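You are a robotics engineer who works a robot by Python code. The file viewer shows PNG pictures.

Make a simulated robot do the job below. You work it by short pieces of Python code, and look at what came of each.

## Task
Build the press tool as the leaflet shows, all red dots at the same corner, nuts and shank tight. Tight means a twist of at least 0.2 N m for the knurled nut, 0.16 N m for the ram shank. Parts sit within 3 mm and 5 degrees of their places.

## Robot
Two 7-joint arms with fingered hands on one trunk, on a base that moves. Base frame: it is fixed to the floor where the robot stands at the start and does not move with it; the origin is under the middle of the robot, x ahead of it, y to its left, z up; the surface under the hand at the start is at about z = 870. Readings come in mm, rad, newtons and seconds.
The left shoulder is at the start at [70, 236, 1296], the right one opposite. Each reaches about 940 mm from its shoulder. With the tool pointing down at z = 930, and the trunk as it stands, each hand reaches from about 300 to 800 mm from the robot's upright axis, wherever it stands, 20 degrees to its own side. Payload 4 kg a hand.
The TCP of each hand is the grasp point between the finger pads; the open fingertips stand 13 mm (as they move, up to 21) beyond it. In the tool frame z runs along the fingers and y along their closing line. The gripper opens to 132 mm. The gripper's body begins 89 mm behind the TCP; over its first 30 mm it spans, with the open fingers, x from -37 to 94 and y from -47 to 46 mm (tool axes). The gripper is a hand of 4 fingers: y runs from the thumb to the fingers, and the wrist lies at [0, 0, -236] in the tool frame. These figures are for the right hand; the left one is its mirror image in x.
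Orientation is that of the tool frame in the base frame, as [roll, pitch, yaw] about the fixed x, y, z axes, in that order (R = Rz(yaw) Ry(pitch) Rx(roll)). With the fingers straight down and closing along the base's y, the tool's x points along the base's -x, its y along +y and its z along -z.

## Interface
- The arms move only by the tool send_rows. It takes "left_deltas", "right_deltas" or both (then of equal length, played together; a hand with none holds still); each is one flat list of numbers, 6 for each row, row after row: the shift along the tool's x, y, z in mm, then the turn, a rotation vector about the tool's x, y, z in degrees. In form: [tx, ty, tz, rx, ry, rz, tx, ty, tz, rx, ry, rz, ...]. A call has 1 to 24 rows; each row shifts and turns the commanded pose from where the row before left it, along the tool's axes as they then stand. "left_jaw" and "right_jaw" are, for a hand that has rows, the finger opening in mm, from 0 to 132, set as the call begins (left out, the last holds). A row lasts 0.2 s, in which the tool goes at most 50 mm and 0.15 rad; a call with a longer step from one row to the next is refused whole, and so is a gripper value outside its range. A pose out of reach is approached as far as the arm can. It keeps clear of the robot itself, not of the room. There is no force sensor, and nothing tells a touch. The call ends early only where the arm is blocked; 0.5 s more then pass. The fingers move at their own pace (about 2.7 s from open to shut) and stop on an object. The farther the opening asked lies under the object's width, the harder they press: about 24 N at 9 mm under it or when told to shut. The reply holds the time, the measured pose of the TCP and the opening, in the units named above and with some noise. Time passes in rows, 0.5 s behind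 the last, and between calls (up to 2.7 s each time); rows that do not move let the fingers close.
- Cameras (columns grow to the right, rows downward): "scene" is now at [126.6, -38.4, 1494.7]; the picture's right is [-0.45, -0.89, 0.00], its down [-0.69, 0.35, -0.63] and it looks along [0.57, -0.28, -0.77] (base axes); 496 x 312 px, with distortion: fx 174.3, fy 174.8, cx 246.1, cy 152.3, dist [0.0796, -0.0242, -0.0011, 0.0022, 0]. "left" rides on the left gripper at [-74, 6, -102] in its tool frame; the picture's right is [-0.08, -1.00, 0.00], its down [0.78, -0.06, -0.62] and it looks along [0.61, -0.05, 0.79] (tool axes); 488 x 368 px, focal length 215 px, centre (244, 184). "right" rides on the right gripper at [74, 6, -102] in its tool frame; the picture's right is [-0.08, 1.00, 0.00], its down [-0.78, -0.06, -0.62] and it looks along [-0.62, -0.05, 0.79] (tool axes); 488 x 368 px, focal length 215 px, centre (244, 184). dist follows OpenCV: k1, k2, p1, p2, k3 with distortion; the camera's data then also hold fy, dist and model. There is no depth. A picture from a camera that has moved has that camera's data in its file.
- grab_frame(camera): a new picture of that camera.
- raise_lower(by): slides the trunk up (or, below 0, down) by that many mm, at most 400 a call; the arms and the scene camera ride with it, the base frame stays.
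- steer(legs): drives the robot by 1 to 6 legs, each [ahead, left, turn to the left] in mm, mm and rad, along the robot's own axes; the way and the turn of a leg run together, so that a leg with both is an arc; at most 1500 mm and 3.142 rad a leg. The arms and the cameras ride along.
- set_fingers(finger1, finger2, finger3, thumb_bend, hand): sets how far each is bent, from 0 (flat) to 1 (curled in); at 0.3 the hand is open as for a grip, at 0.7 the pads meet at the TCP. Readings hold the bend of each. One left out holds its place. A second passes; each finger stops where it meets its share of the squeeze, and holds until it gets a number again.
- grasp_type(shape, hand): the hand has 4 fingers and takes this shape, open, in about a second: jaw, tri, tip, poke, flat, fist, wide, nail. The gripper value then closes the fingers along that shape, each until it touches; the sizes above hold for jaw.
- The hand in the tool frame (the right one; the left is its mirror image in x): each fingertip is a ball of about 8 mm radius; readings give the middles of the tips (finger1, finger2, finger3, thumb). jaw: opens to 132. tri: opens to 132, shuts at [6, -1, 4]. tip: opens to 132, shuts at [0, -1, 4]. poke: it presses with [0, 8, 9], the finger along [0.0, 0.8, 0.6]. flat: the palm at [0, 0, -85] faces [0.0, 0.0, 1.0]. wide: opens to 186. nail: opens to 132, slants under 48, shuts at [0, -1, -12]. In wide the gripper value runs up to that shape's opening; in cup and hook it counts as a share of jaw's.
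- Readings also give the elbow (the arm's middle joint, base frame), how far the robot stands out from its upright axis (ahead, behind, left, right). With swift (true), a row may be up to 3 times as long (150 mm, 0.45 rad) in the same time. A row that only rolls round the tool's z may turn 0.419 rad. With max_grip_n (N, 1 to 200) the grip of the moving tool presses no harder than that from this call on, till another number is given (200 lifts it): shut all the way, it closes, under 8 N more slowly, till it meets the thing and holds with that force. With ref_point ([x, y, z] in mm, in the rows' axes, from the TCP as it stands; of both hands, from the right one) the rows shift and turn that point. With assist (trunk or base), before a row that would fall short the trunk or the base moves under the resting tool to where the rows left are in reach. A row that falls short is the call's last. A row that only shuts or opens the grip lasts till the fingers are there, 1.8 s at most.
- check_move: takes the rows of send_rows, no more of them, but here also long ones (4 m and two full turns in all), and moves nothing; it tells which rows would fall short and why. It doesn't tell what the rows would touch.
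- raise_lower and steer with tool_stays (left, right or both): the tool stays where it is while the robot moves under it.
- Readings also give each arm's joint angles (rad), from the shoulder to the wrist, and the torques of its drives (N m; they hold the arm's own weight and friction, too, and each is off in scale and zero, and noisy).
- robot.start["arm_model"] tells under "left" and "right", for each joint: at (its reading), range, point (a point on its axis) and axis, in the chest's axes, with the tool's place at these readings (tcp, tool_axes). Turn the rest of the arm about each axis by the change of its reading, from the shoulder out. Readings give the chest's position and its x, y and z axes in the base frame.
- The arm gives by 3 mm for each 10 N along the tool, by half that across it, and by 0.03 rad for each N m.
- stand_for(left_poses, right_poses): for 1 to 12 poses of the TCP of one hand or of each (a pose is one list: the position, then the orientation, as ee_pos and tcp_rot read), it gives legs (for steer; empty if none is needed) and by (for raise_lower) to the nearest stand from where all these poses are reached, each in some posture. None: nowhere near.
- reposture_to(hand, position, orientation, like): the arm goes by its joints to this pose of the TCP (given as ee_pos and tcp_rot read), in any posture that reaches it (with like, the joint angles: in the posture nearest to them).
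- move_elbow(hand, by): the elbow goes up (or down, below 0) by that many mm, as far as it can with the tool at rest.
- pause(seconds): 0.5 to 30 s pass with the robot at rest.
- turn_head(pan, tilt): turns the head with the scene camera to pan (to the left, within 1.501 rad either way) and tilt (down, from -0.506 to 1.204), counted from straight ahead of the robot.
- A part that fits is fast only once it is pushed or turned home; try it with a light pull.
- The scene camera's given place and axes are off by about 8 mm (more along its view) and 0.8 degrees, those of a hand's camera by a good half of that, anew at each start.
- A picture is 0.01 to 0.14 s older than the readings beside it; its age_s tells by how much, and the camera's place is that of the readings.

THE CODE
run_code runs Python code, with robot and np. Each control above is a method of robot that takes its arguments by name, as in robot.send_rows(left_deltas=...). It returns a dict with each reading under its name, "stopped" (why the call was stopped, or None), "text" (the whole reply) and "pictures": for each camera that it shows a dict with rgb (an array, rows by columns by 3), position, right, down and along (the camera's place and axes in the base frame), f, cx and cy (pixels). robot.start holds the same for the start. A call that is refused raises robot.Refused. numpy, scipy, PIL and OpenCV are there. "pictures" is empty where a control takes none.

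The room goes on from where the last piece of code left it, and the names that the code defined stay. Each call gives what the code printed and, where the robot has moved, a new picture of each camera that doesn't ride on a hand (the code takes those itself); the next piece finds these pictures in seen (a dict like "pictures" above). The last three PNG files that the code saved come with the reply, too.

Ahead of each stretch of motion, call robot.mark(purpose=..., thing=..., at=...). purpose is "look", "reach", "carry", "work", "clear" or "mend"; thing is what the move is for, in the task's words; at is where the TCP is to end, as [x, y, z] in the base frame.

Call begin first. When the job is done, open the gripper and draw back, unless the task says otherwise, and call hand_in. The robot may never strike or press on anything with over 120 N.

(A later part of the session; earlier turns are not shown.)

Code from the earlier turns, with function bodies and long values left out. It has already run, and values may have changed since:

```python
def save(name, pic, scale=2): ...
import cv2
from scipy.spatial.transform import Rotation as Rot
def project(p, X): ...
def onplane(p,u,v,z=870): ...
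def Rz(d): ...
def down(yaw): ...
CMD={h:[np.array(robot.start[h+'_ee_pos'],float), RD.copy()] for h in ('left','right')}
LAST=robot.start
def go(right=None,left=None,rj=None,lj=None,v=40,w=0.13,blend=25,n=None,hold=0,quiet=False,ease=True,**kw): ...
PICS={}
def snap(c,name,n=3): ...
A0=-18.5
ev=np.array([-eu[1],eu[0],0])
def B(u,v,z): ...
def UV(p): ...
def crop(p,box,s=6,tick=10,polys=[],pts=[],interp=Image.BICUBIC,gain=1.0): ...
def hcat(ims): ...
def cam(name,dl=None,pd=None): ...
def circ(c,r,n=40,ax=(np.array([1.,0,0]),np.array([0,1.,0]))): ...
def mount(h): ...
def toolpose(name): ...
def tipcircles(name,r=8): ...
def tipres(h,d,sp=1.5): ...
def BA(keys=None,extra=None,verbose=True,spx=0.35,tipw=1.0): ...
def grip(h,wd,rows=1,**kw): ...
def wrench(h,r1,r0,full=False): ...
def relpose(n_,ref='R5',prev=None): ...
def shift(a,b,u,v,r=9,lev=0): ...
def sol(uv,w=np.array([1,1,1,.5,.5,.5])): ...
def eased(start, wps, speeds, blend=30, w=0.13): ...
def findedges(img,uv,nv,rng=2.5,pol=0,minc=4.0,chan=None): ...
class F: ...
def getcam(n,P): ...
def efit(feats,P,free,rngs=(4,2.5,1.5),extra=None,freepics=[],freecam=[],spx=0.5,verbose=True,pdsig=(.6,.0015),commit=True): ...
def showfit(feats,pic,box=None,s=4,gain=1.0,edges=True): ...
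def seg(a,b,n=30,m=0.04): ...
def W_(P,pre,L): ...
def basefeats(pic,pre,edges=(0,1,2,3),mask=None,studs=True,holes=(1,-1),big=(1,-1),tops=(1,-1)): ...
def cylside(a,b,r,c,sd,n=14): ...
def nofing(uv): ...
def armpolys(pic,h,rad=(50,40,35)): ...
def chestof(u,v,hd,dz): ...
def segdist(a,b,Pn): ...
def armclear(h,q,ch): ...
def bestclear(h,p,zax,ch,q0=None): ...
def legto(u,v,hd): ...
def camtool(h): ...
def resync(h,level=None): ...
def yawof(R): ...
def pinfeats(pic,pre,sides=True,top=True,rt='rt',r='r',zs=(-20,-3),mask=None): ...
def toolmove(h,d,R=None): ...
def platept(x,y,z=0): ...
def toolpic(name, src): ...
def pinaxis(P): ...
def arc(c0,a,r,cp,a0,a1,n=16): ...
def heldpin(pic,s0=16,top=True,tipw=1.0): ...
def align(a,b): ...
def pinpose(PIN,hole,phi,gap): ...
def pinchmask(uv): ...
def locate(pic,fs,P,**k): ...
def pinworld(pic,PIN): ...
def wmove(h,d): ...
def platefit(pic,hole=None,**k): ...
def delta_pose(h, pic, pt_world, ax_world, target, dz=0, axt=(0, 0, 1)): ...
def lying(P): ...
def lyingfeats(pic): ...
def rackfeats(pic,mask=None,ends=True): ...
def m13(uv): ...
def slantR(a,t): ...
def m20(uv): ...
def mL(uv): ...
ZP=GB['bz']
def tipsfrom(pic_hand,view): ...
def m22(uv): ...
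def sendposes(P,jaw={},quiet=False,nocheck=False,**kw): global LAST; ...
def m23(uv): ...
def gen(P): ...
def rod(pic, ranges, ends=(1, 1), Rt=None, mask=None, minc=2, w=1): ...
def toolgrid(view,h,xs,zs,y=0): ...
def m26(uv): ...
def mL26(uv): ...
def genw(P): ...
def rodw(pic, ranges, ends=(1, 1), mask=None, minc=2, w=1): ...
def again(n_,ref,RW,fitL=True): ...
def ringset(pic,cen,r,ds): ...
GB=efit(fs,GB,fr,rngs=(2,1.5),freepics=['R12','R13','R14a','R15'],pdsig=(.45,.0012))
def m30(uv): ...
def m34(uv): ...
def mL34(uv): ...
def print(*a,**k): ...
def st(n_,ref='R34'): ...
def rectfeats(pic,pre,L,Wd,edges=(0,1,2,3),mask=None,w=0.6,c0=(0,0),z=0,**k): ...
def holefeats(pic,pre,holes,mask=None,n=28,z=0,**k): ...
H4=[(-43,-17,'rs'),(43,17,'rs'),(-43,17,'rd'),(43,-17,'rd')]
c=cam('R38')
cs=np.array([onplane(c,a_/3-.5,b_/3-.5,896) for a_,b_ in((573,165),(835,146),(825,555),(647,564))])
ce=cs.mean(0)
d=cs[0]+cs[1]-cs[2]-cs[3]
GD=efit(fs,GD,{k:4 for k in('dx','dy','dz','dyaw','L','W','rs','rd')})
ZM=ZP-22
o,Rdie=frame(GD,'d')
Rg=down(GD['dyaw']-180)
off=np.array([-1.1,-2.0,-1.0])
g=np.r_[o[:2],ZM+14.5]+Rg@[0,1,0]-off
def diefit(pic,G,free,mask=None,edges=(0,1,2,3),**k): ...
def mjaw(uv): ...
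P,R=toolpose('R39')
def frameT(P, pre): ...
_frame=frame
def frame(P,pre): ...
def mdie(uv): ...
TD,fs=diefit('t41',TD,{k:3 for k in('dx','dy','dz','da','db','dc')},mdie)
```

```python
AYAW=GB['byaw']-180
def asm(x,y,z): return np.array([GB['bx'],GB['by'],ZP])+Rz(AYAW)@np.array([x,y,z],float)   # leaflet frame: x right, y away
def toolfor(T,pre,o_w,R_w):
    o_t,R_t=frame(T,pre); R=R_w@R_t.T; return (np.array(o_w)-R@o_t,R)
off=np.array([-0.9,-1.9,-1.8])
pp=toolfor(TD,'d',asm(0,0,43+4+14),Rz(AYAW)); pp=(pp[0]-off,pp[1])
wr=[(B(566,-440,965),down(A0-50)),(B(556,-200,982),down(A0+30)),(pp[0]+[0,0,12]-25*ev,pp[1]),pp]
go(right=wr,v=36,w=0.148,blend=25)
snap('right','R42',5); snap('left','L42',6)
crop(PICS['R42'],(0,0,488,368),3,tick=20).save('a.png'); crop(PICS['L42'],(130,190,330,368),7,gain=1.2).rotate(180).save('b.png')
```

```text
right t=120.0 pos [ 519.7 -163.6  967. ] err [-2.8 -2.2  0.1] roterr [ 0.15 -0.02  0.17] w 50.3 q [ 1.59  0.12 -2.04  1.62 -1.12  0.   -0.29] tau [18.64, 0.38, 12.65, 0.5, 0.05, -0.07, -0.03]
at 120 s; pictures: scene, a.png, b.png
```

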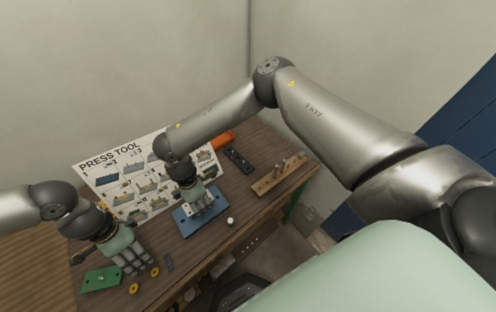

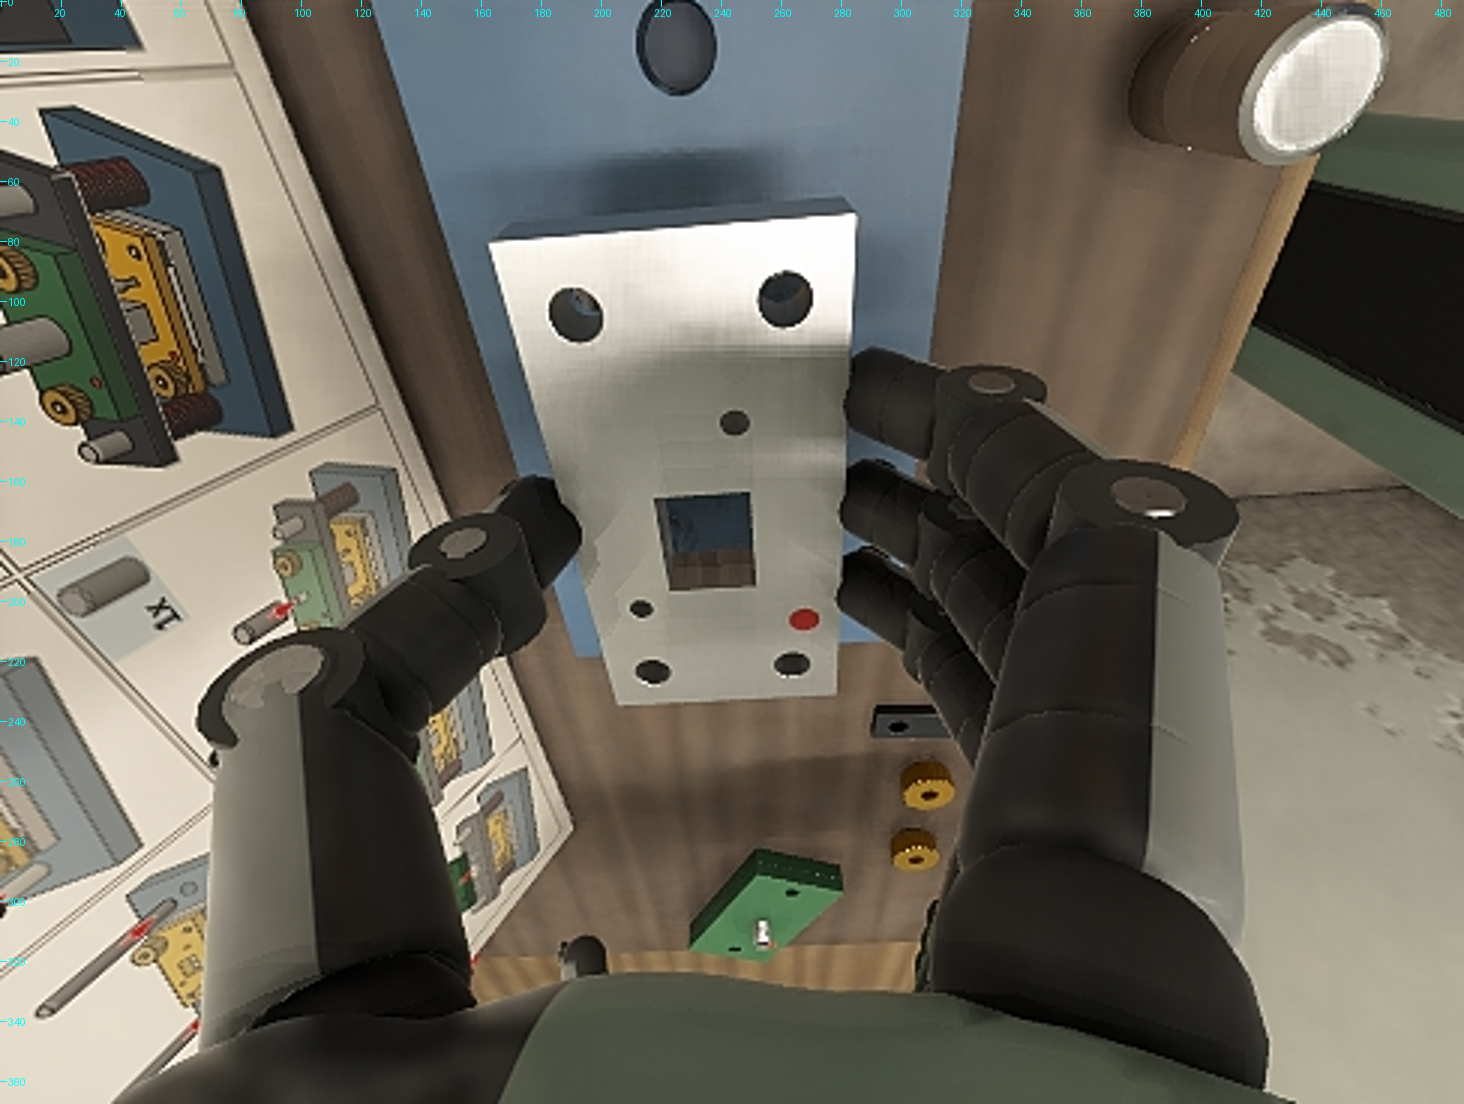

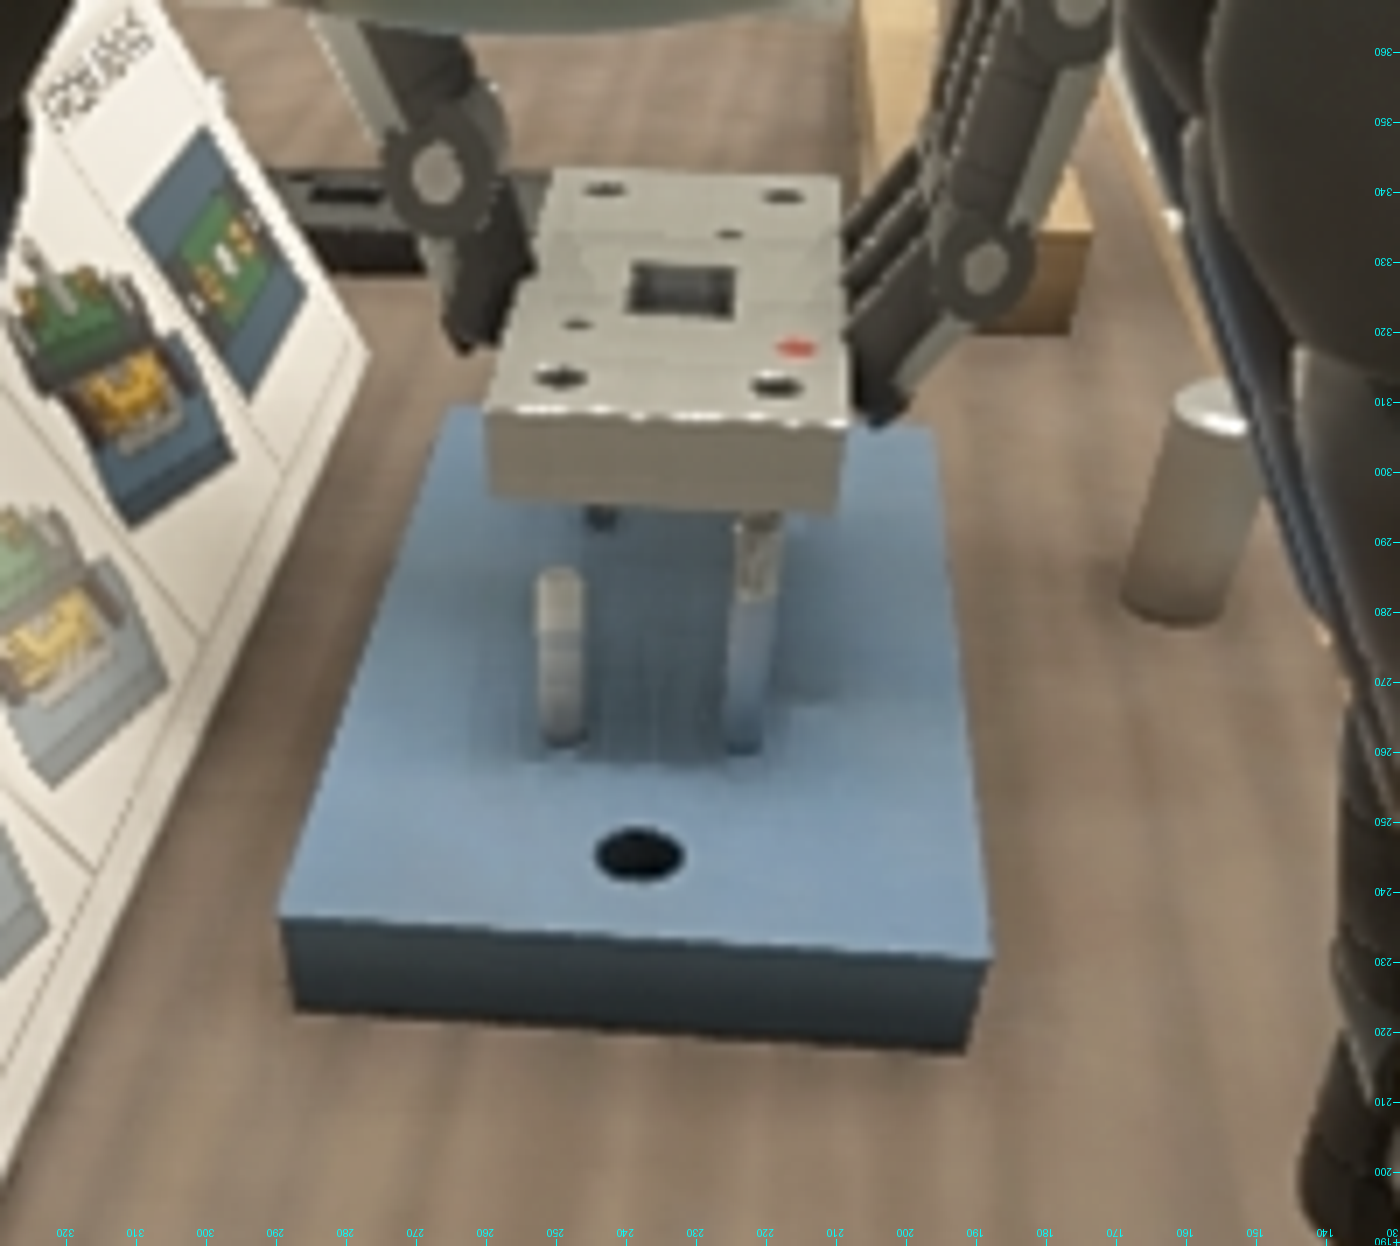

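```python
def boxhull(pic,P,pre,L,Wd,T,c0=(0,0),z=0):
    pts=np.array([(c0[0]+sx*L/2,c0[1]+sy*Wd/2,z-k*T) for sx in(1,-1) for sy in(1,-1) for k in(0,1)])
    return cv2.convexHull(project(cam(pic),W_(P,pre,pts)).astype(np.float32))
def outside(hulls,m=3):
    def f(uv): return np.array([all(cv2.pointPolygonTest(h,(float(u),float(v)),True)<-m for h in hulls) for u,v in uv])
    return f
def AND(*ms): return lambda uv: np.all([m(uv) for m in ms],0)
def worldof(T,pre,pic):
    P,R=toolpose(pic); o,Rt=frame(T,pre); Q=dict(T); o=P+R@o
    Q.update({pre+'x':o[0],pre+'y':o[1],pre+'z':o[2],pre+'a':0,pre+'b':0,pre+'c':0,pre+'R0':R@Rt}); return Q
def relasm(Q,pre,tgt=(0,0,0),yaw=0):
    o,R=frame(Q,pre); Ra=Rz(AYAW)
    return Ra.T@(o-asm(*tgt)), np.degrees(Rot.from_matrix(Ra.T@R@Rz(-yaw)).as_rotvec())
def platecheck(n_,T,pre,featR,featL,size,mR,mL_,verbose=True,hand='right',bigR=(-1,),holesL=(),bigL=(1,)):
    a_,b_=('R','L') if hand=='right' else ('L','R')
    Q=worldof(T,pre,a_+n_); Q={**GB,**Q}
    fs=basefeats(a_+n_,'b',mask=AND(mR,outside([boxhull(a_+n_,Q,pre,*size)])),holes=(),big=bigR,studs=False)+featR(a_+n_)
    pics=[a_+n_]
    if featL:
        fs+=basefeats(b_+n_,'b',mask=AND(mL_,outside([boxhull(b_+n_,Q,pre,*size)])),holes=holesL,big=bigL,studs=False)+featL(b_+n_); pics.append(b_+n_)
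    Q=efit(fs,Q,{pre+k:3 for k in 'xyzabc'},freepics=pics,pdsig=(1.5,.003),rngs=(3,2,1.5),verbose=verbose)
    return Q,fs
GB0={k:v for k,v in GB.items()}
GB['ddx']=GB['dx']; GB['ddy']=GB['dy']; GB['ddr']=GB['dr']
# die params use prefix 'e' to keep clear of the base's dx,dy
TD={('e'+k[1:] if k in('dx','dy','dz','da','db','dc','dR0') else k):v for k,v in TD.items() if k in('dx','dy','dz','da','db','dc','dR0','rs','rd')}
fR=lambda p:rectfeats(p,'e',110,56,mask=mdie)+holefeats(p,'e',H4,mdie,pol=-1)
fL=lambda p:rectfeats(p,'e',110,56,edges=(0,2,1),mask=lambda uv:(uv[:,1]<318)|(uv[:,1]>338))+holefeats(p,'e',H4,pol=-1,n=14)+rectfeats(p,'e',110,56,edges=(3,),z=-14)
mR42=lambda uv:(uv[:,1]<112)|((uv[:,1]>205)&(uv[:,0]>185)&(uv[:,0]<298))|((uv[:,1]<155)&(uv[:,0]<200))
Q,fs=platecheck('42',TD,'e',fR,fL,(110,56,14),mR42,lambda uv:mL(uv)&(uv[:,1]<304))
print(relasm(Q,'e',(0,0,57)),'off',toolpose('R42')[0]-CMD['right'][0])
hcat([showfit(fs,'R42',s=3),showfit(fs,'L42',s=6).rotate(180)]).save('a.png')
```

```text
ex=521.82(0.18) ey=-163.42(0.15) ez=966.31(0.19) ea=-0.36(0.13) eb=0.07(0.21) ec=0.04(0.10)
  R42 [ 0.16 -0.11 -0.56] [0.01 0.02 0.07]
  L42 [0.14 0.57 0.13] [-0.01  0.01  0.09]
  med|r| {'L42': 0.16, 'R42': 0.15}
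(array([ 1.19, -0.48,  5.55]), array([ 0.07, -0.18,  0.07])) off [-1.83 -3.03 -0.08]
at 120 s; pictures: a.png
```

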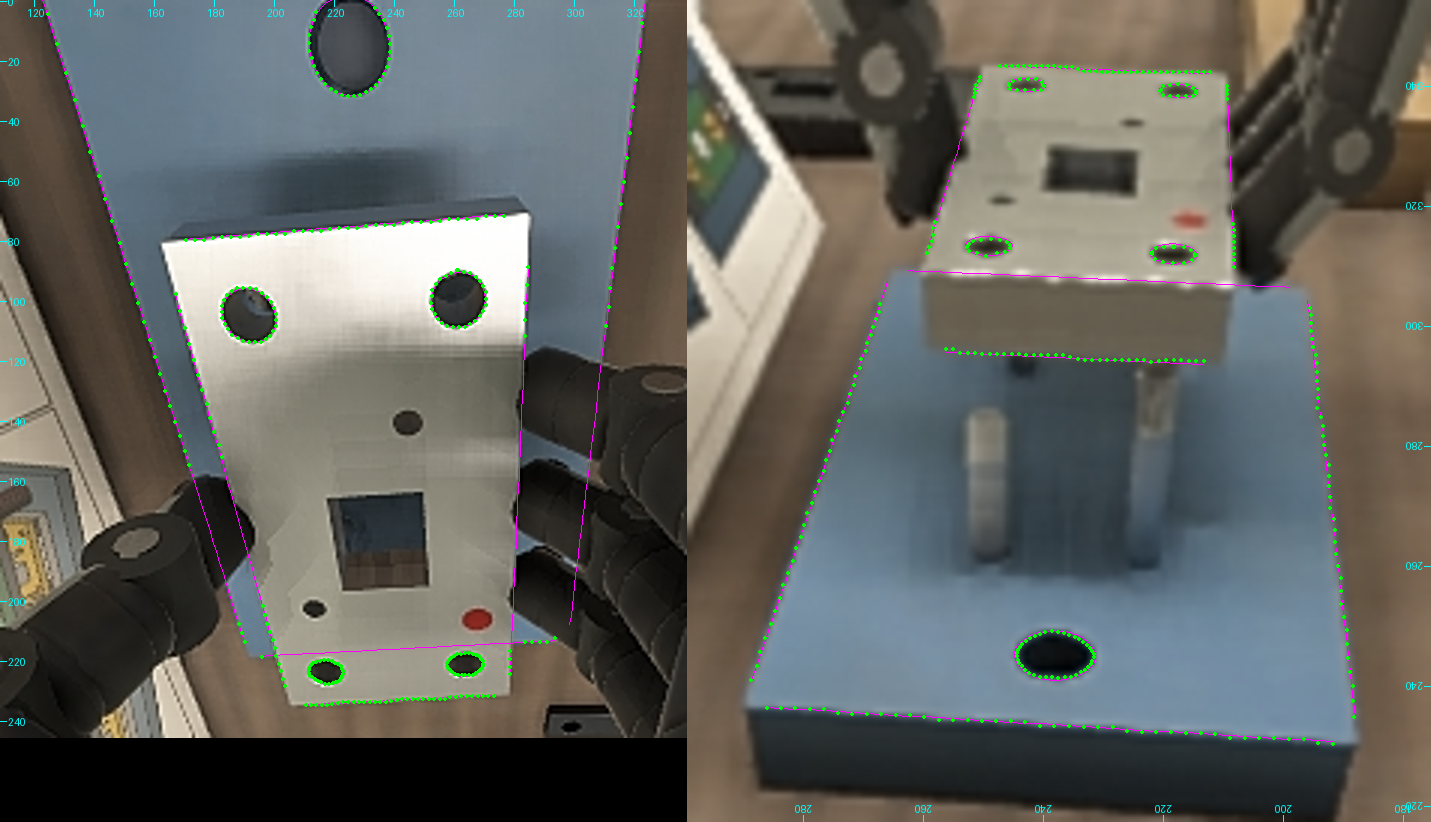

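```python
def corr(h,Q,pre,tgt,dz,yaw=0,rot=True):
    # command pose that puts the part over tgt (assembly frame), lowered by dz from its present height
    o,R=frame(Q,pre); c,C=CMD[h]; ot=asm(*tgt); ot[2]=o[2]-dz
    dR=(Rz(AYAW+yaw)@R.T) if rot else np.eye(3)
    return (ot+dR@(c-o),dR@C)
robot.mark(purpose='work',thing='die plate',at=asm(0,0,14).round().tolist())
p1=corr('right',Q,'e',(0,0,0),3.0)
sendposes({'right':[(p1[0]+[0,0,1.5],p1[1]),p1]})
snap('right','R43',4); snap('left','L43',4)
Q,fs=platecheck('43',TD,'e',fR,fL,(110,56,14),mR42,lambda uv:mL(uv)&(uv[:,1]<304),verbose=False)
print(relasm(Q,'e',(0,0,57)),'off',toolpose('R43')[0]-CMD['right'][0])
d,_=relasm(Q,'e',(0,0,57))
if np.hypot(d[0],d[1])<0.7:
    p2=corr('right',Q,'e',(0,0,0),d[2]+5,rot=False)
    go(right=[p2],v=2.5)
    snap('right','R44',4); snap('left','L44',4)
    Q,fs=platecheck('44',TD,'e',fR,fL,(110,56,14),mR42,lambda uv:mL(uv)&(uv[:,1]<304),verbose=False)
    print(relasm(Q,'e',(0,0,57)),'off',toolpose('R44')[0]-CMD['right'][0])
    hcat([showfit(fs,'R44',s=3,edges=False),crop(PICS['L44'],(190,240,280,345),7).rotate(180)]).save('a.png')
```

```text
right t=120.9 pos [ 521.  -163.   965.2] err [-2.3 -2.6  1.3] roterr [-0.05 -0.03  0.25] w 50.3 q [ 1.58  0.12 -2.04  1.61 -1.11  0.   -0.29] tau [18.67, -0.68, 12.65, -0.22, 0.03, -0.11, -0.02]
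(array([-0.11,  0.15,  2.4 ]), array([ 0.14, -0.14,  0.11])) off [-1.66 -2.98 -0.19]
right t=121.9 pos [ 520.7 -163.6  956.2] err [-2.4 -3.1 -0.3] roterr [-0.05 -0.03  0.25] w 50.3 q [ 1.57  0.11 -2.05  1.59 -1.1  -0.   -0.3 ] tau [18.8, -0.56, 12.58, 0.16, 0.05, -0.1, 0.0]
(array([-0.34, -0.29, -5.38]), array([ 0.08, -0.19,  0.09])) off [-1.83 -2.56 -0.57]
at 122 s; pictures: scene, a.png
```

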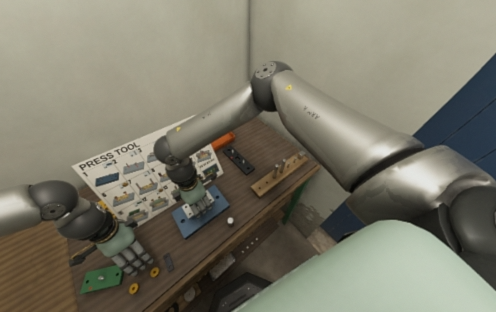

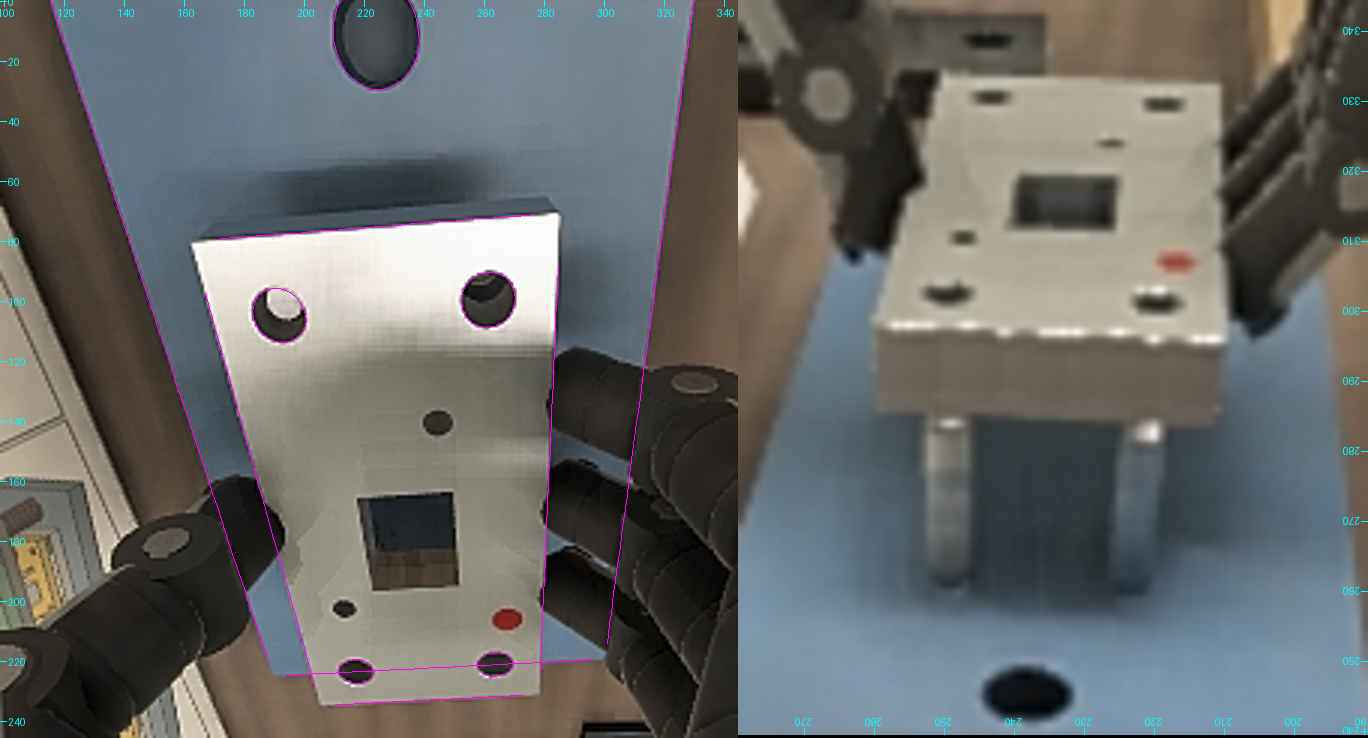

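```python
p2=corr('right',Q,'e',(0,0,0),11,rot=False); go(right=[p2],v=3.5)
snap('right','R45',3)
Q,fs=platecheck('45',TD,'e',fR,None,(110,56,14),mR42,None,verbose=False)
d,rr=relasm(Q,'e',(0,0,14)); off=toolpose('R45')[0]-CMD['right'][0]; print(d,rr,'off',off)
if off[2]<0.6 and np.abs(rr).max()<1:
    go(right=[wmove('right',[0,0,-(d[2]+2.5)])],v=7)
    snap('right','R46',3)
    Q,fs=platecheck('46',TD,'e',fR,None,(110,56,14),mR42,None,verbose=False)
    print(relasm(Q,'e',(0,0,14)),'off',toolpose('R46')[0]-CMD['right'][0])
    crop(PICS['R46'],(100,0,380,300),3).save('a.png')
```

```text
right t=123.0 pos [ 521.1 -163.1  946.9] err [-2.2 -2.2  1.4] roterr [-0.16 -0.17  0.19] w 50.3 q [ 1.55  0.1  -2.06  1.57 -1.09 -0.01 -0.31] tau [17.85, -0.51, 11.42, 0.45, 0.08, -0.06, 0.0]
[-0.51  0.43 28.54] [ 0.52 -1.99  0.04] off [-1.29 -2.3   1.25]
at 123 s; pictures: scene
```

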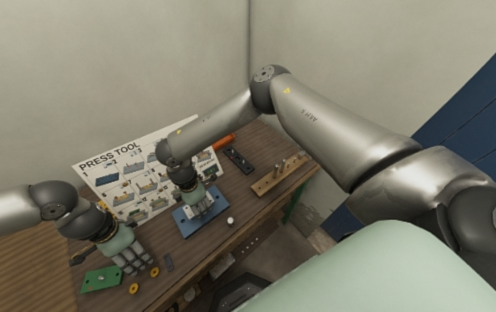

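```python
snap('left','L45',4)
def rings(pic,Q,pre,xy,r,zs): return [project(cam(pic),W_(Q,pre,circ((xy[0],xy[1],z),r))) for z in zs]
ims=[]
for xy,box in(((43,-17),(245,82,280,117)),((43,17),(175,87,210,122))):
    ims.append(crop(PICS['R45'],box,14,gain=1.6,polys=rings('R45',Q,'e',xy,4.32,(0,-14))+[project(cam('R45'),circ(asm(xy[0],xy[1],31 if xy[1]<0 else 43),3))]))
ims.append(crop(PICS['L45'],(195,245,275,335),6,gain=1.2).rotate(180))
hcat(ims).save('a.png')
hcat([crop(PICS[k],(245,82,280,117),12,gain=1.8) for k in('R43','R44','R45')]).save('b.png')
for xy in((43,-17),(43,17),(-43,17),(-43,-17)): print(xy,Rz(AYAW).T@(W_(Q,'e',(xy[0],xy[1],-14))-asm(xy[0],xy[1],0)))
```

```text
(43, -17) [-0.03  0.58 29.88]
(43, 17) [-0.06  0.58 30.19]
(-43, 17) [-0.01  0.53 27.21]
(-43, -17) [ 0.02  0.53 26.9 ]
at 123 s; pictures: a.png, b.png
```

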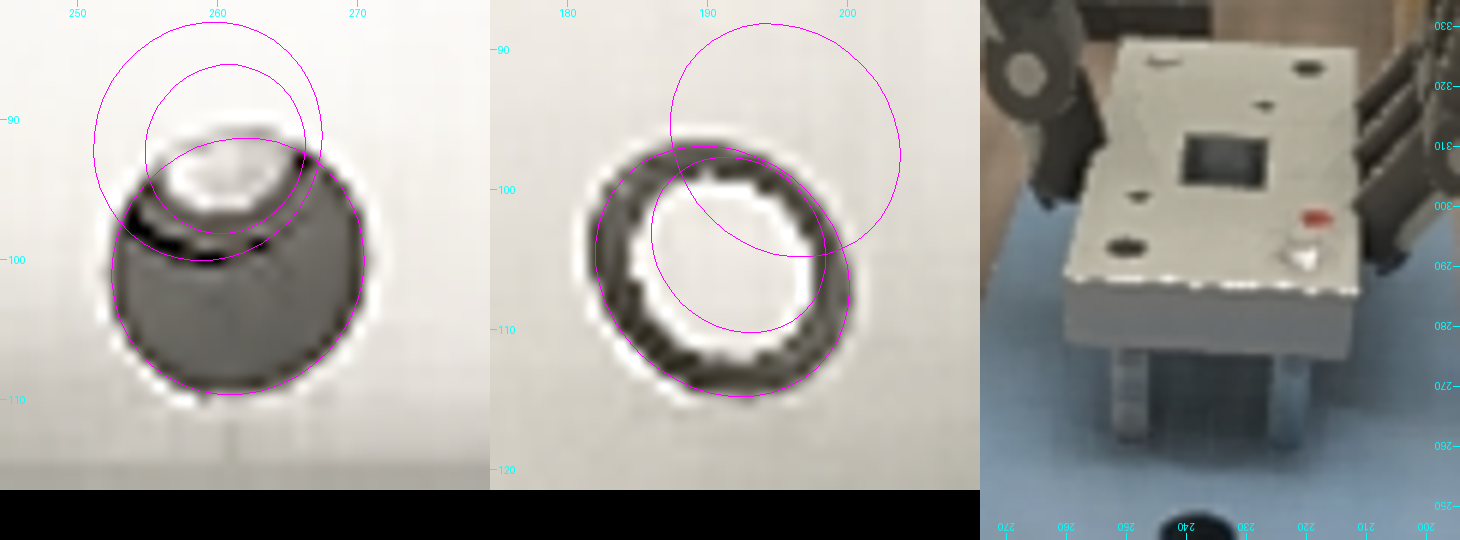

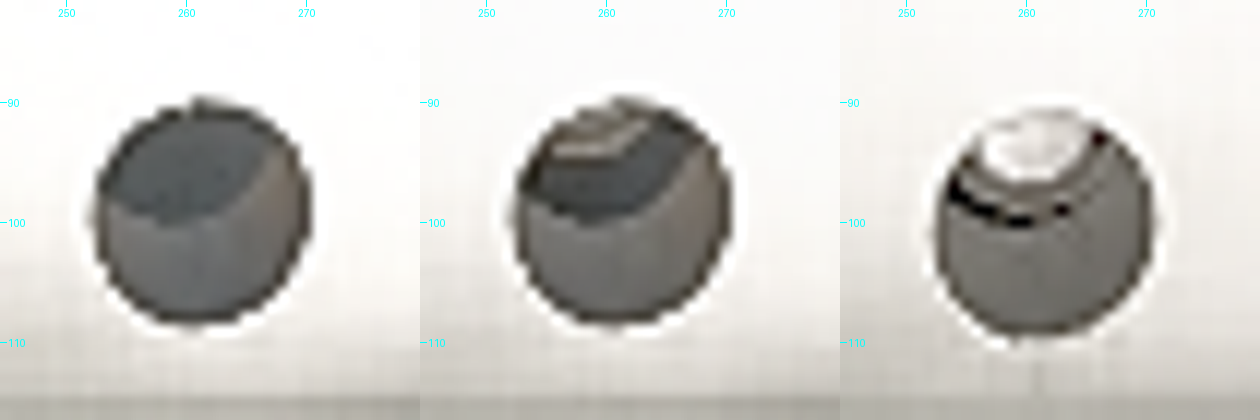

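```python
ex_=Rz(AYAW)[:,0]; ey_=Rz(AYAW)[:,1]
def wig(h,base,seq,piv=None):
    # seq rows: dx,dy,dz (assembly frame, mm), rx,ry,rz (deg), all relative to base
    out=[]; c,C=base; piv=c if piv is None else piv
    for s_ in seq:
        dR=Rot.from_rotvec(np.radians(Rz(AYAW)@np.array(s_[3:],float))).as_matrix()
        out.append((piv+dR@(c-piv)+Rz(AYAW)@np.array(s_[:3],float),dR@C))
    return out
base=(CMD['right'][0].copy(),CMD['right'][1].copy())
sendposes({'right':wig('right',base,[(0.8,-0.6,0,0,1,0),(1.4,-1.0,0,-0.4,2.2,0),(1.0,-0.6,-0.5,-0.4,2.2,0),(0.5,-0.3,-1.0,-0.3,1.5,0)])})
snap('right','R46',3)
TDq=dict(TD,eb=TD['eb'])
Q,fs=platecheck('46',TD,'e',fR,None,(110,56,14),mR42,None,verbose=False)
print(relasm(Q,'e',(0,0,14)),'off',toolpose('R46')[0]-CMD['right'][0])
hcat([crop(PICS[k],(245,82,280,117),12,gain=1.8) for k in('R45','R46')]).save('b.png')
```

```text
right t=124.3 pos [ 520.7 -163.2  944.3] err [-2.2 -1.9 -0.2] roterr [0.03 0.05 0.02] w 50.3 q [ 1.54  0.13 -2.05  1.57 -1.07 -0.01 -0.33] tau [18.79, -0.18, 12.7, 0.58, -0.05, 0.0, -0.01]
(array([ 0.58, -0.14, 25.48]), array([-0.4 ,  0.79, -0.  ])) off [-1.87 -2.72 -0.67]
at 124 s; pictures: scene, b.png
```

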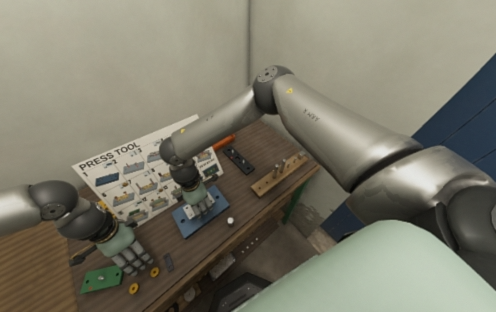

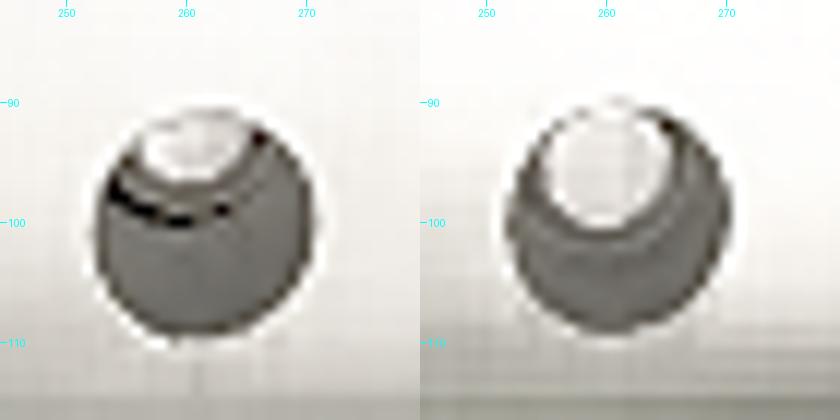

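```python
p1=corr('right',Q,'e',(0,0,0),3); p2=corr('right',Q,'e',(0,0,0),25.5+2.5)
go(right=[p1,p2],v=6,blend=1)
snap('right','R47',3)
Q,fs=platecheck('47',TD,'e',fR,None,(110,56,14),mR42,None,verbose=False)
print(relasm(Q,'e',(0,0,14)),'off',toolpose('R47')[0]-CMD['right'][0])
crop(PICS['R47'],(100,0,380,300),3).save('a.png')
```

```text
right t=126.0 pos [ 521.6 -162.2  919.3] err [-1.6 -1.5  2.8] roterr [ 0.2  -0.13  0.01] w 50.3 q [ 1.5   0.1  -2.08  1.52 -1.04 -0.04 -0.35] tau [16.03, -1.72, 10.49, 0.49, 0.26, 0.03, -0.04]
(array([-0.38,  0.21, -0.04]), array([0.46, 0.12, 0.05])) off [-1.55 -2.4   1.69]
at 126 s; pictures: scene, a.png
```

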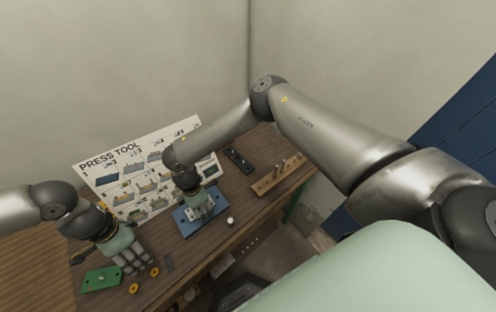

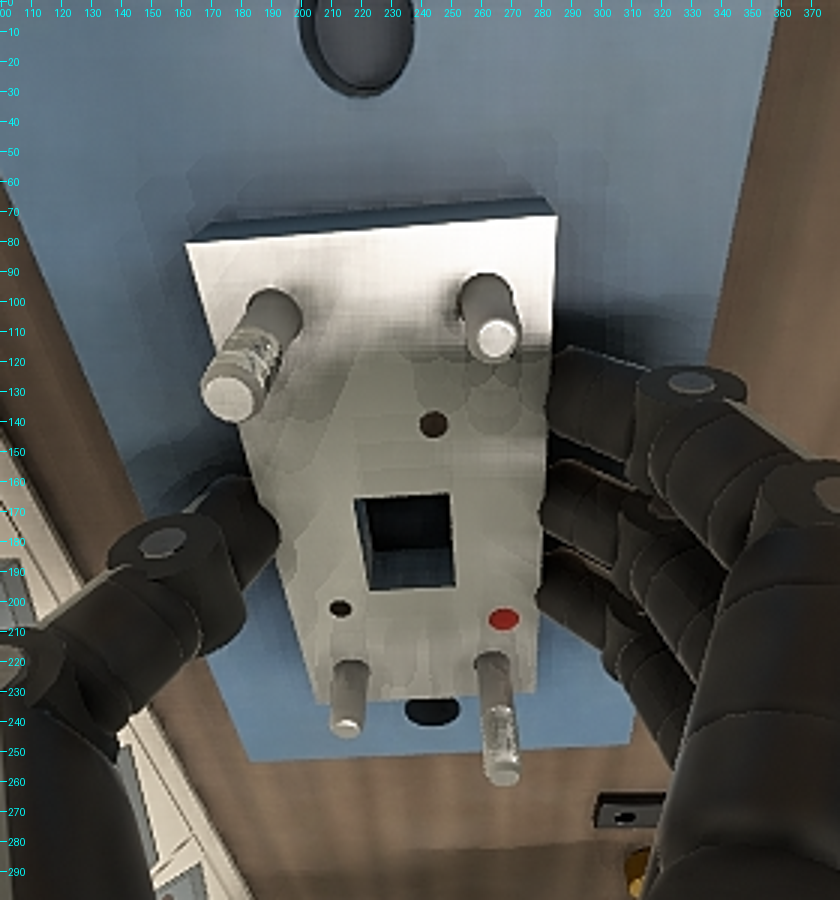

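```python
robot.mark(purpose='clear',thing='die plate',at=B(545,-175,968).round().tolist())
sendposes({'right':[wmove('right',[0,0,1.5])]*3},{'right':76})
go(right=[wmove('right',[0,0,52]),(B(545,-175,968),down(A0+90))],rj=120,blend=20,v=35)
snap('right','R48',5)
fs=basefeats('R48','b',mask=lambda uv:(uv[:,1]<268)|(uv[:,0]<205)|(uv[:,0]>280),holes=(),big=(-1,),studs=False,edges=(0,2,3)); locate('R48',fs,GB)
c=cam('L20'); cs=np.array([onplane(c,a_/3-.5,b_/3-.5,ZM+6) for a_,b_ in((324,76),(569,115),(567,200),(338,165))]); print([UV(q).round(1) for q in cs]); ce=cs.mean(0); d=cs[1]+cs[2]-cs[0]-cs[3]
GS=dict(sx=ce[0],sy=ce[1],sz=ZM+6,syaw=np.degrees(np.arctan2(d[1],d[0])),sL=56,sW=20,sr=4.3,sT=-6)
HS=[(17,0,'sr'),(-17,0,'sr')]
fs=rectfeats('L20','s','sL','sW',edges=(0,1,2,3))+holefeats('L20','s',HS,pol=-1)
fs+=rectfeats('R34','s','sL','sW',edges=(0,2,3),mask=lambda uv:uv[:,1]<112)+holefeats('R34','s',HS[1:],pol=-1)+rectfeats('R34','s','sL','sW',edges=(0,),z='sT',mask=lambda uv:uv[:,1]<110)
fs+=rectfeats('R26','s','sL','sW',edges=(2,))+holefeats('R26','s',HS,pol=-1,n=14)+rectfeats('R26','s','sL','sW',edges=(0,),z='sT')
GS=efit(fs,GS,{k:3 for k in GS},rngs=(2.5,1.5,1.2)); print(GS['sz']-ZM,UV([GS['sx'],GS['sy'],0]),GS['syaw']-A0)
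hcat([showfit(fs,'L20',s=6),showfit(fs,'R34',s=5,gain=1.5),showfit(fs,'R26',s=5,gain=1.5)]).save('a.png'); save('b.png',PICS['R48'],2)
```

```text
right t=127.1 pos [ 521.4 -161.8  919.1] err [-1.8 -1.1  1.1] roterr [ 0.2  -0.13  0.24] w 64.7 q [ 1.5   0.1  -2.08  1.52 -1.04 -0.04 -0.35] tau [16.22, -1.39, 9.68, 0.45, -0.09, 0.12, 0.0]
right t=129.5 pos [ 460.5 -340.9  967.4] err [-0.8 -2.  -0.6] roterr [ 0.45 -0.11  0.21] w 121.3 q [ 1.67  0.55 -2.17  1.73 -1.02  0.01 -0.62] tau [16.48, 0.24, 9.83, 0.22, -0.06, -0.13, -0.06]

  R48 [ 1.12 -0.31 -0.05] [-0.03 -0.05 -0.01]
  med|r| {'R48': 0.14}
[array([432.8, 196.6, 887.8]), array([487.9, 194. , 887.8]), array([486.1, 176.2, 887.8]), array([430.9, 179. , 887.8])]
sx=494.64(0.06) sy=31.00(0.05) sz=887.77(0.10) syaw=-21.98(0.16) sL=55.04(0.23) sW=17.38(0.12) sr=4.40(0.04) sT=-5.62(0.19)
  med|r| {'L20': 0.13, 'R26': 0.19, 'R34': 0.25}
6.020435112600467 [459.24 186.35   0.  ] -3.4822723300663085
at 129 s; pictures: scene, a.png, b.png
```

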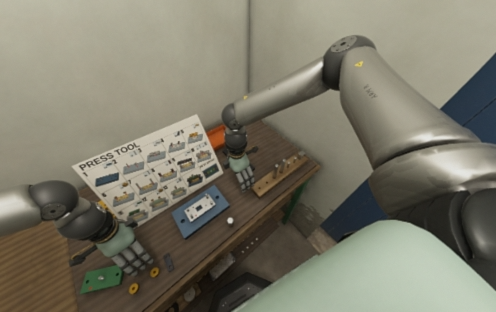

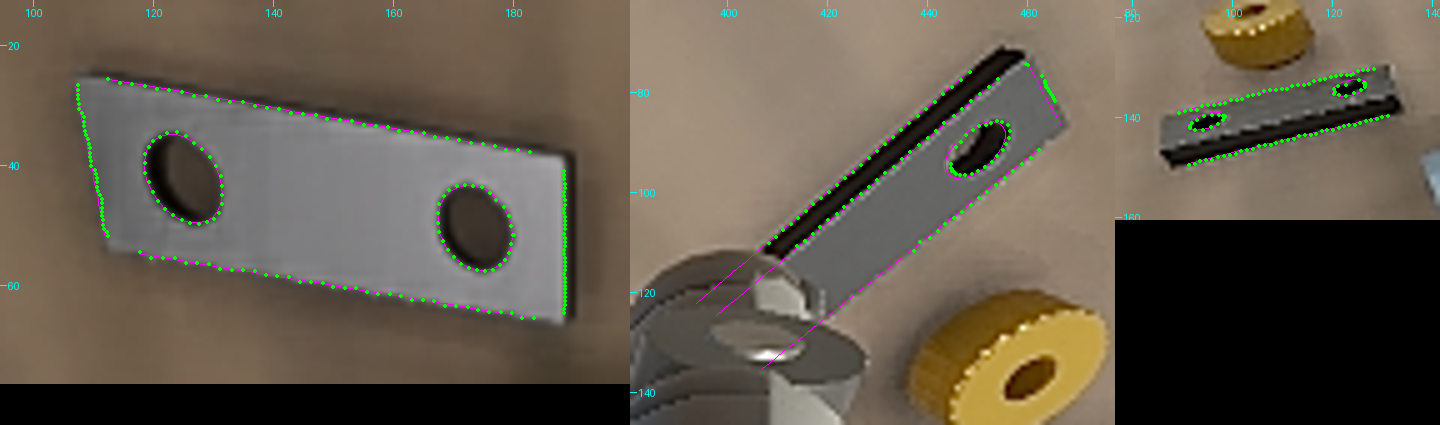

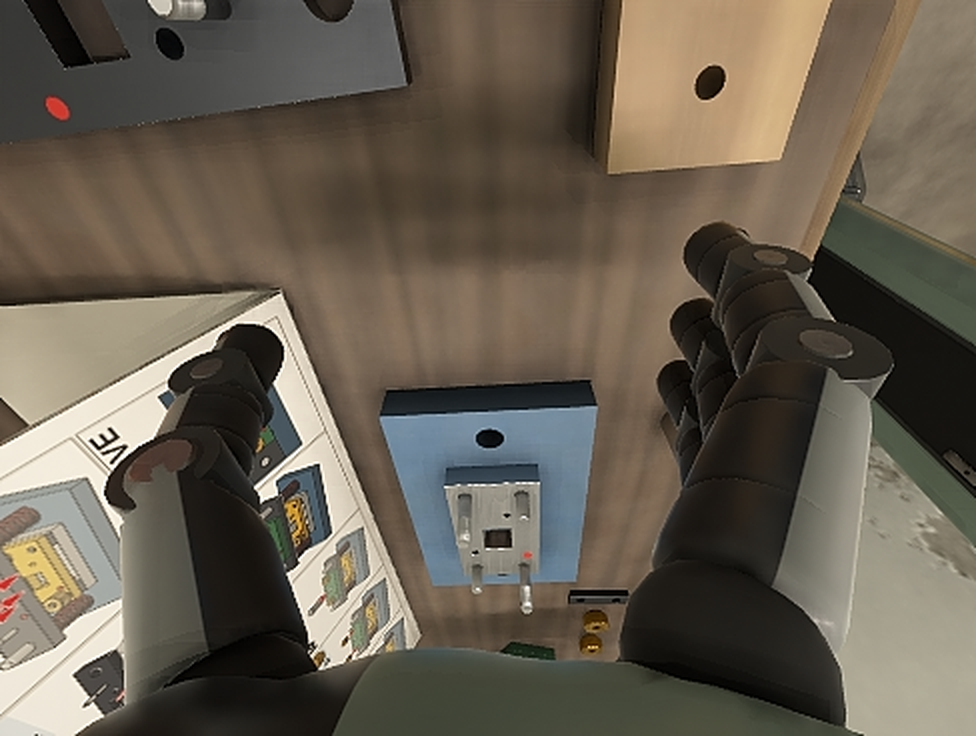

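```python
snap('left','L49');snap('right','R49');snap('scene','S49')
save('a.png',PICS['L49']);save('b.png',PICS['R49']);save('c.png',PICS['S49'])
```

```text
at 129 s; pictures: a.png, b.png, c.png
```

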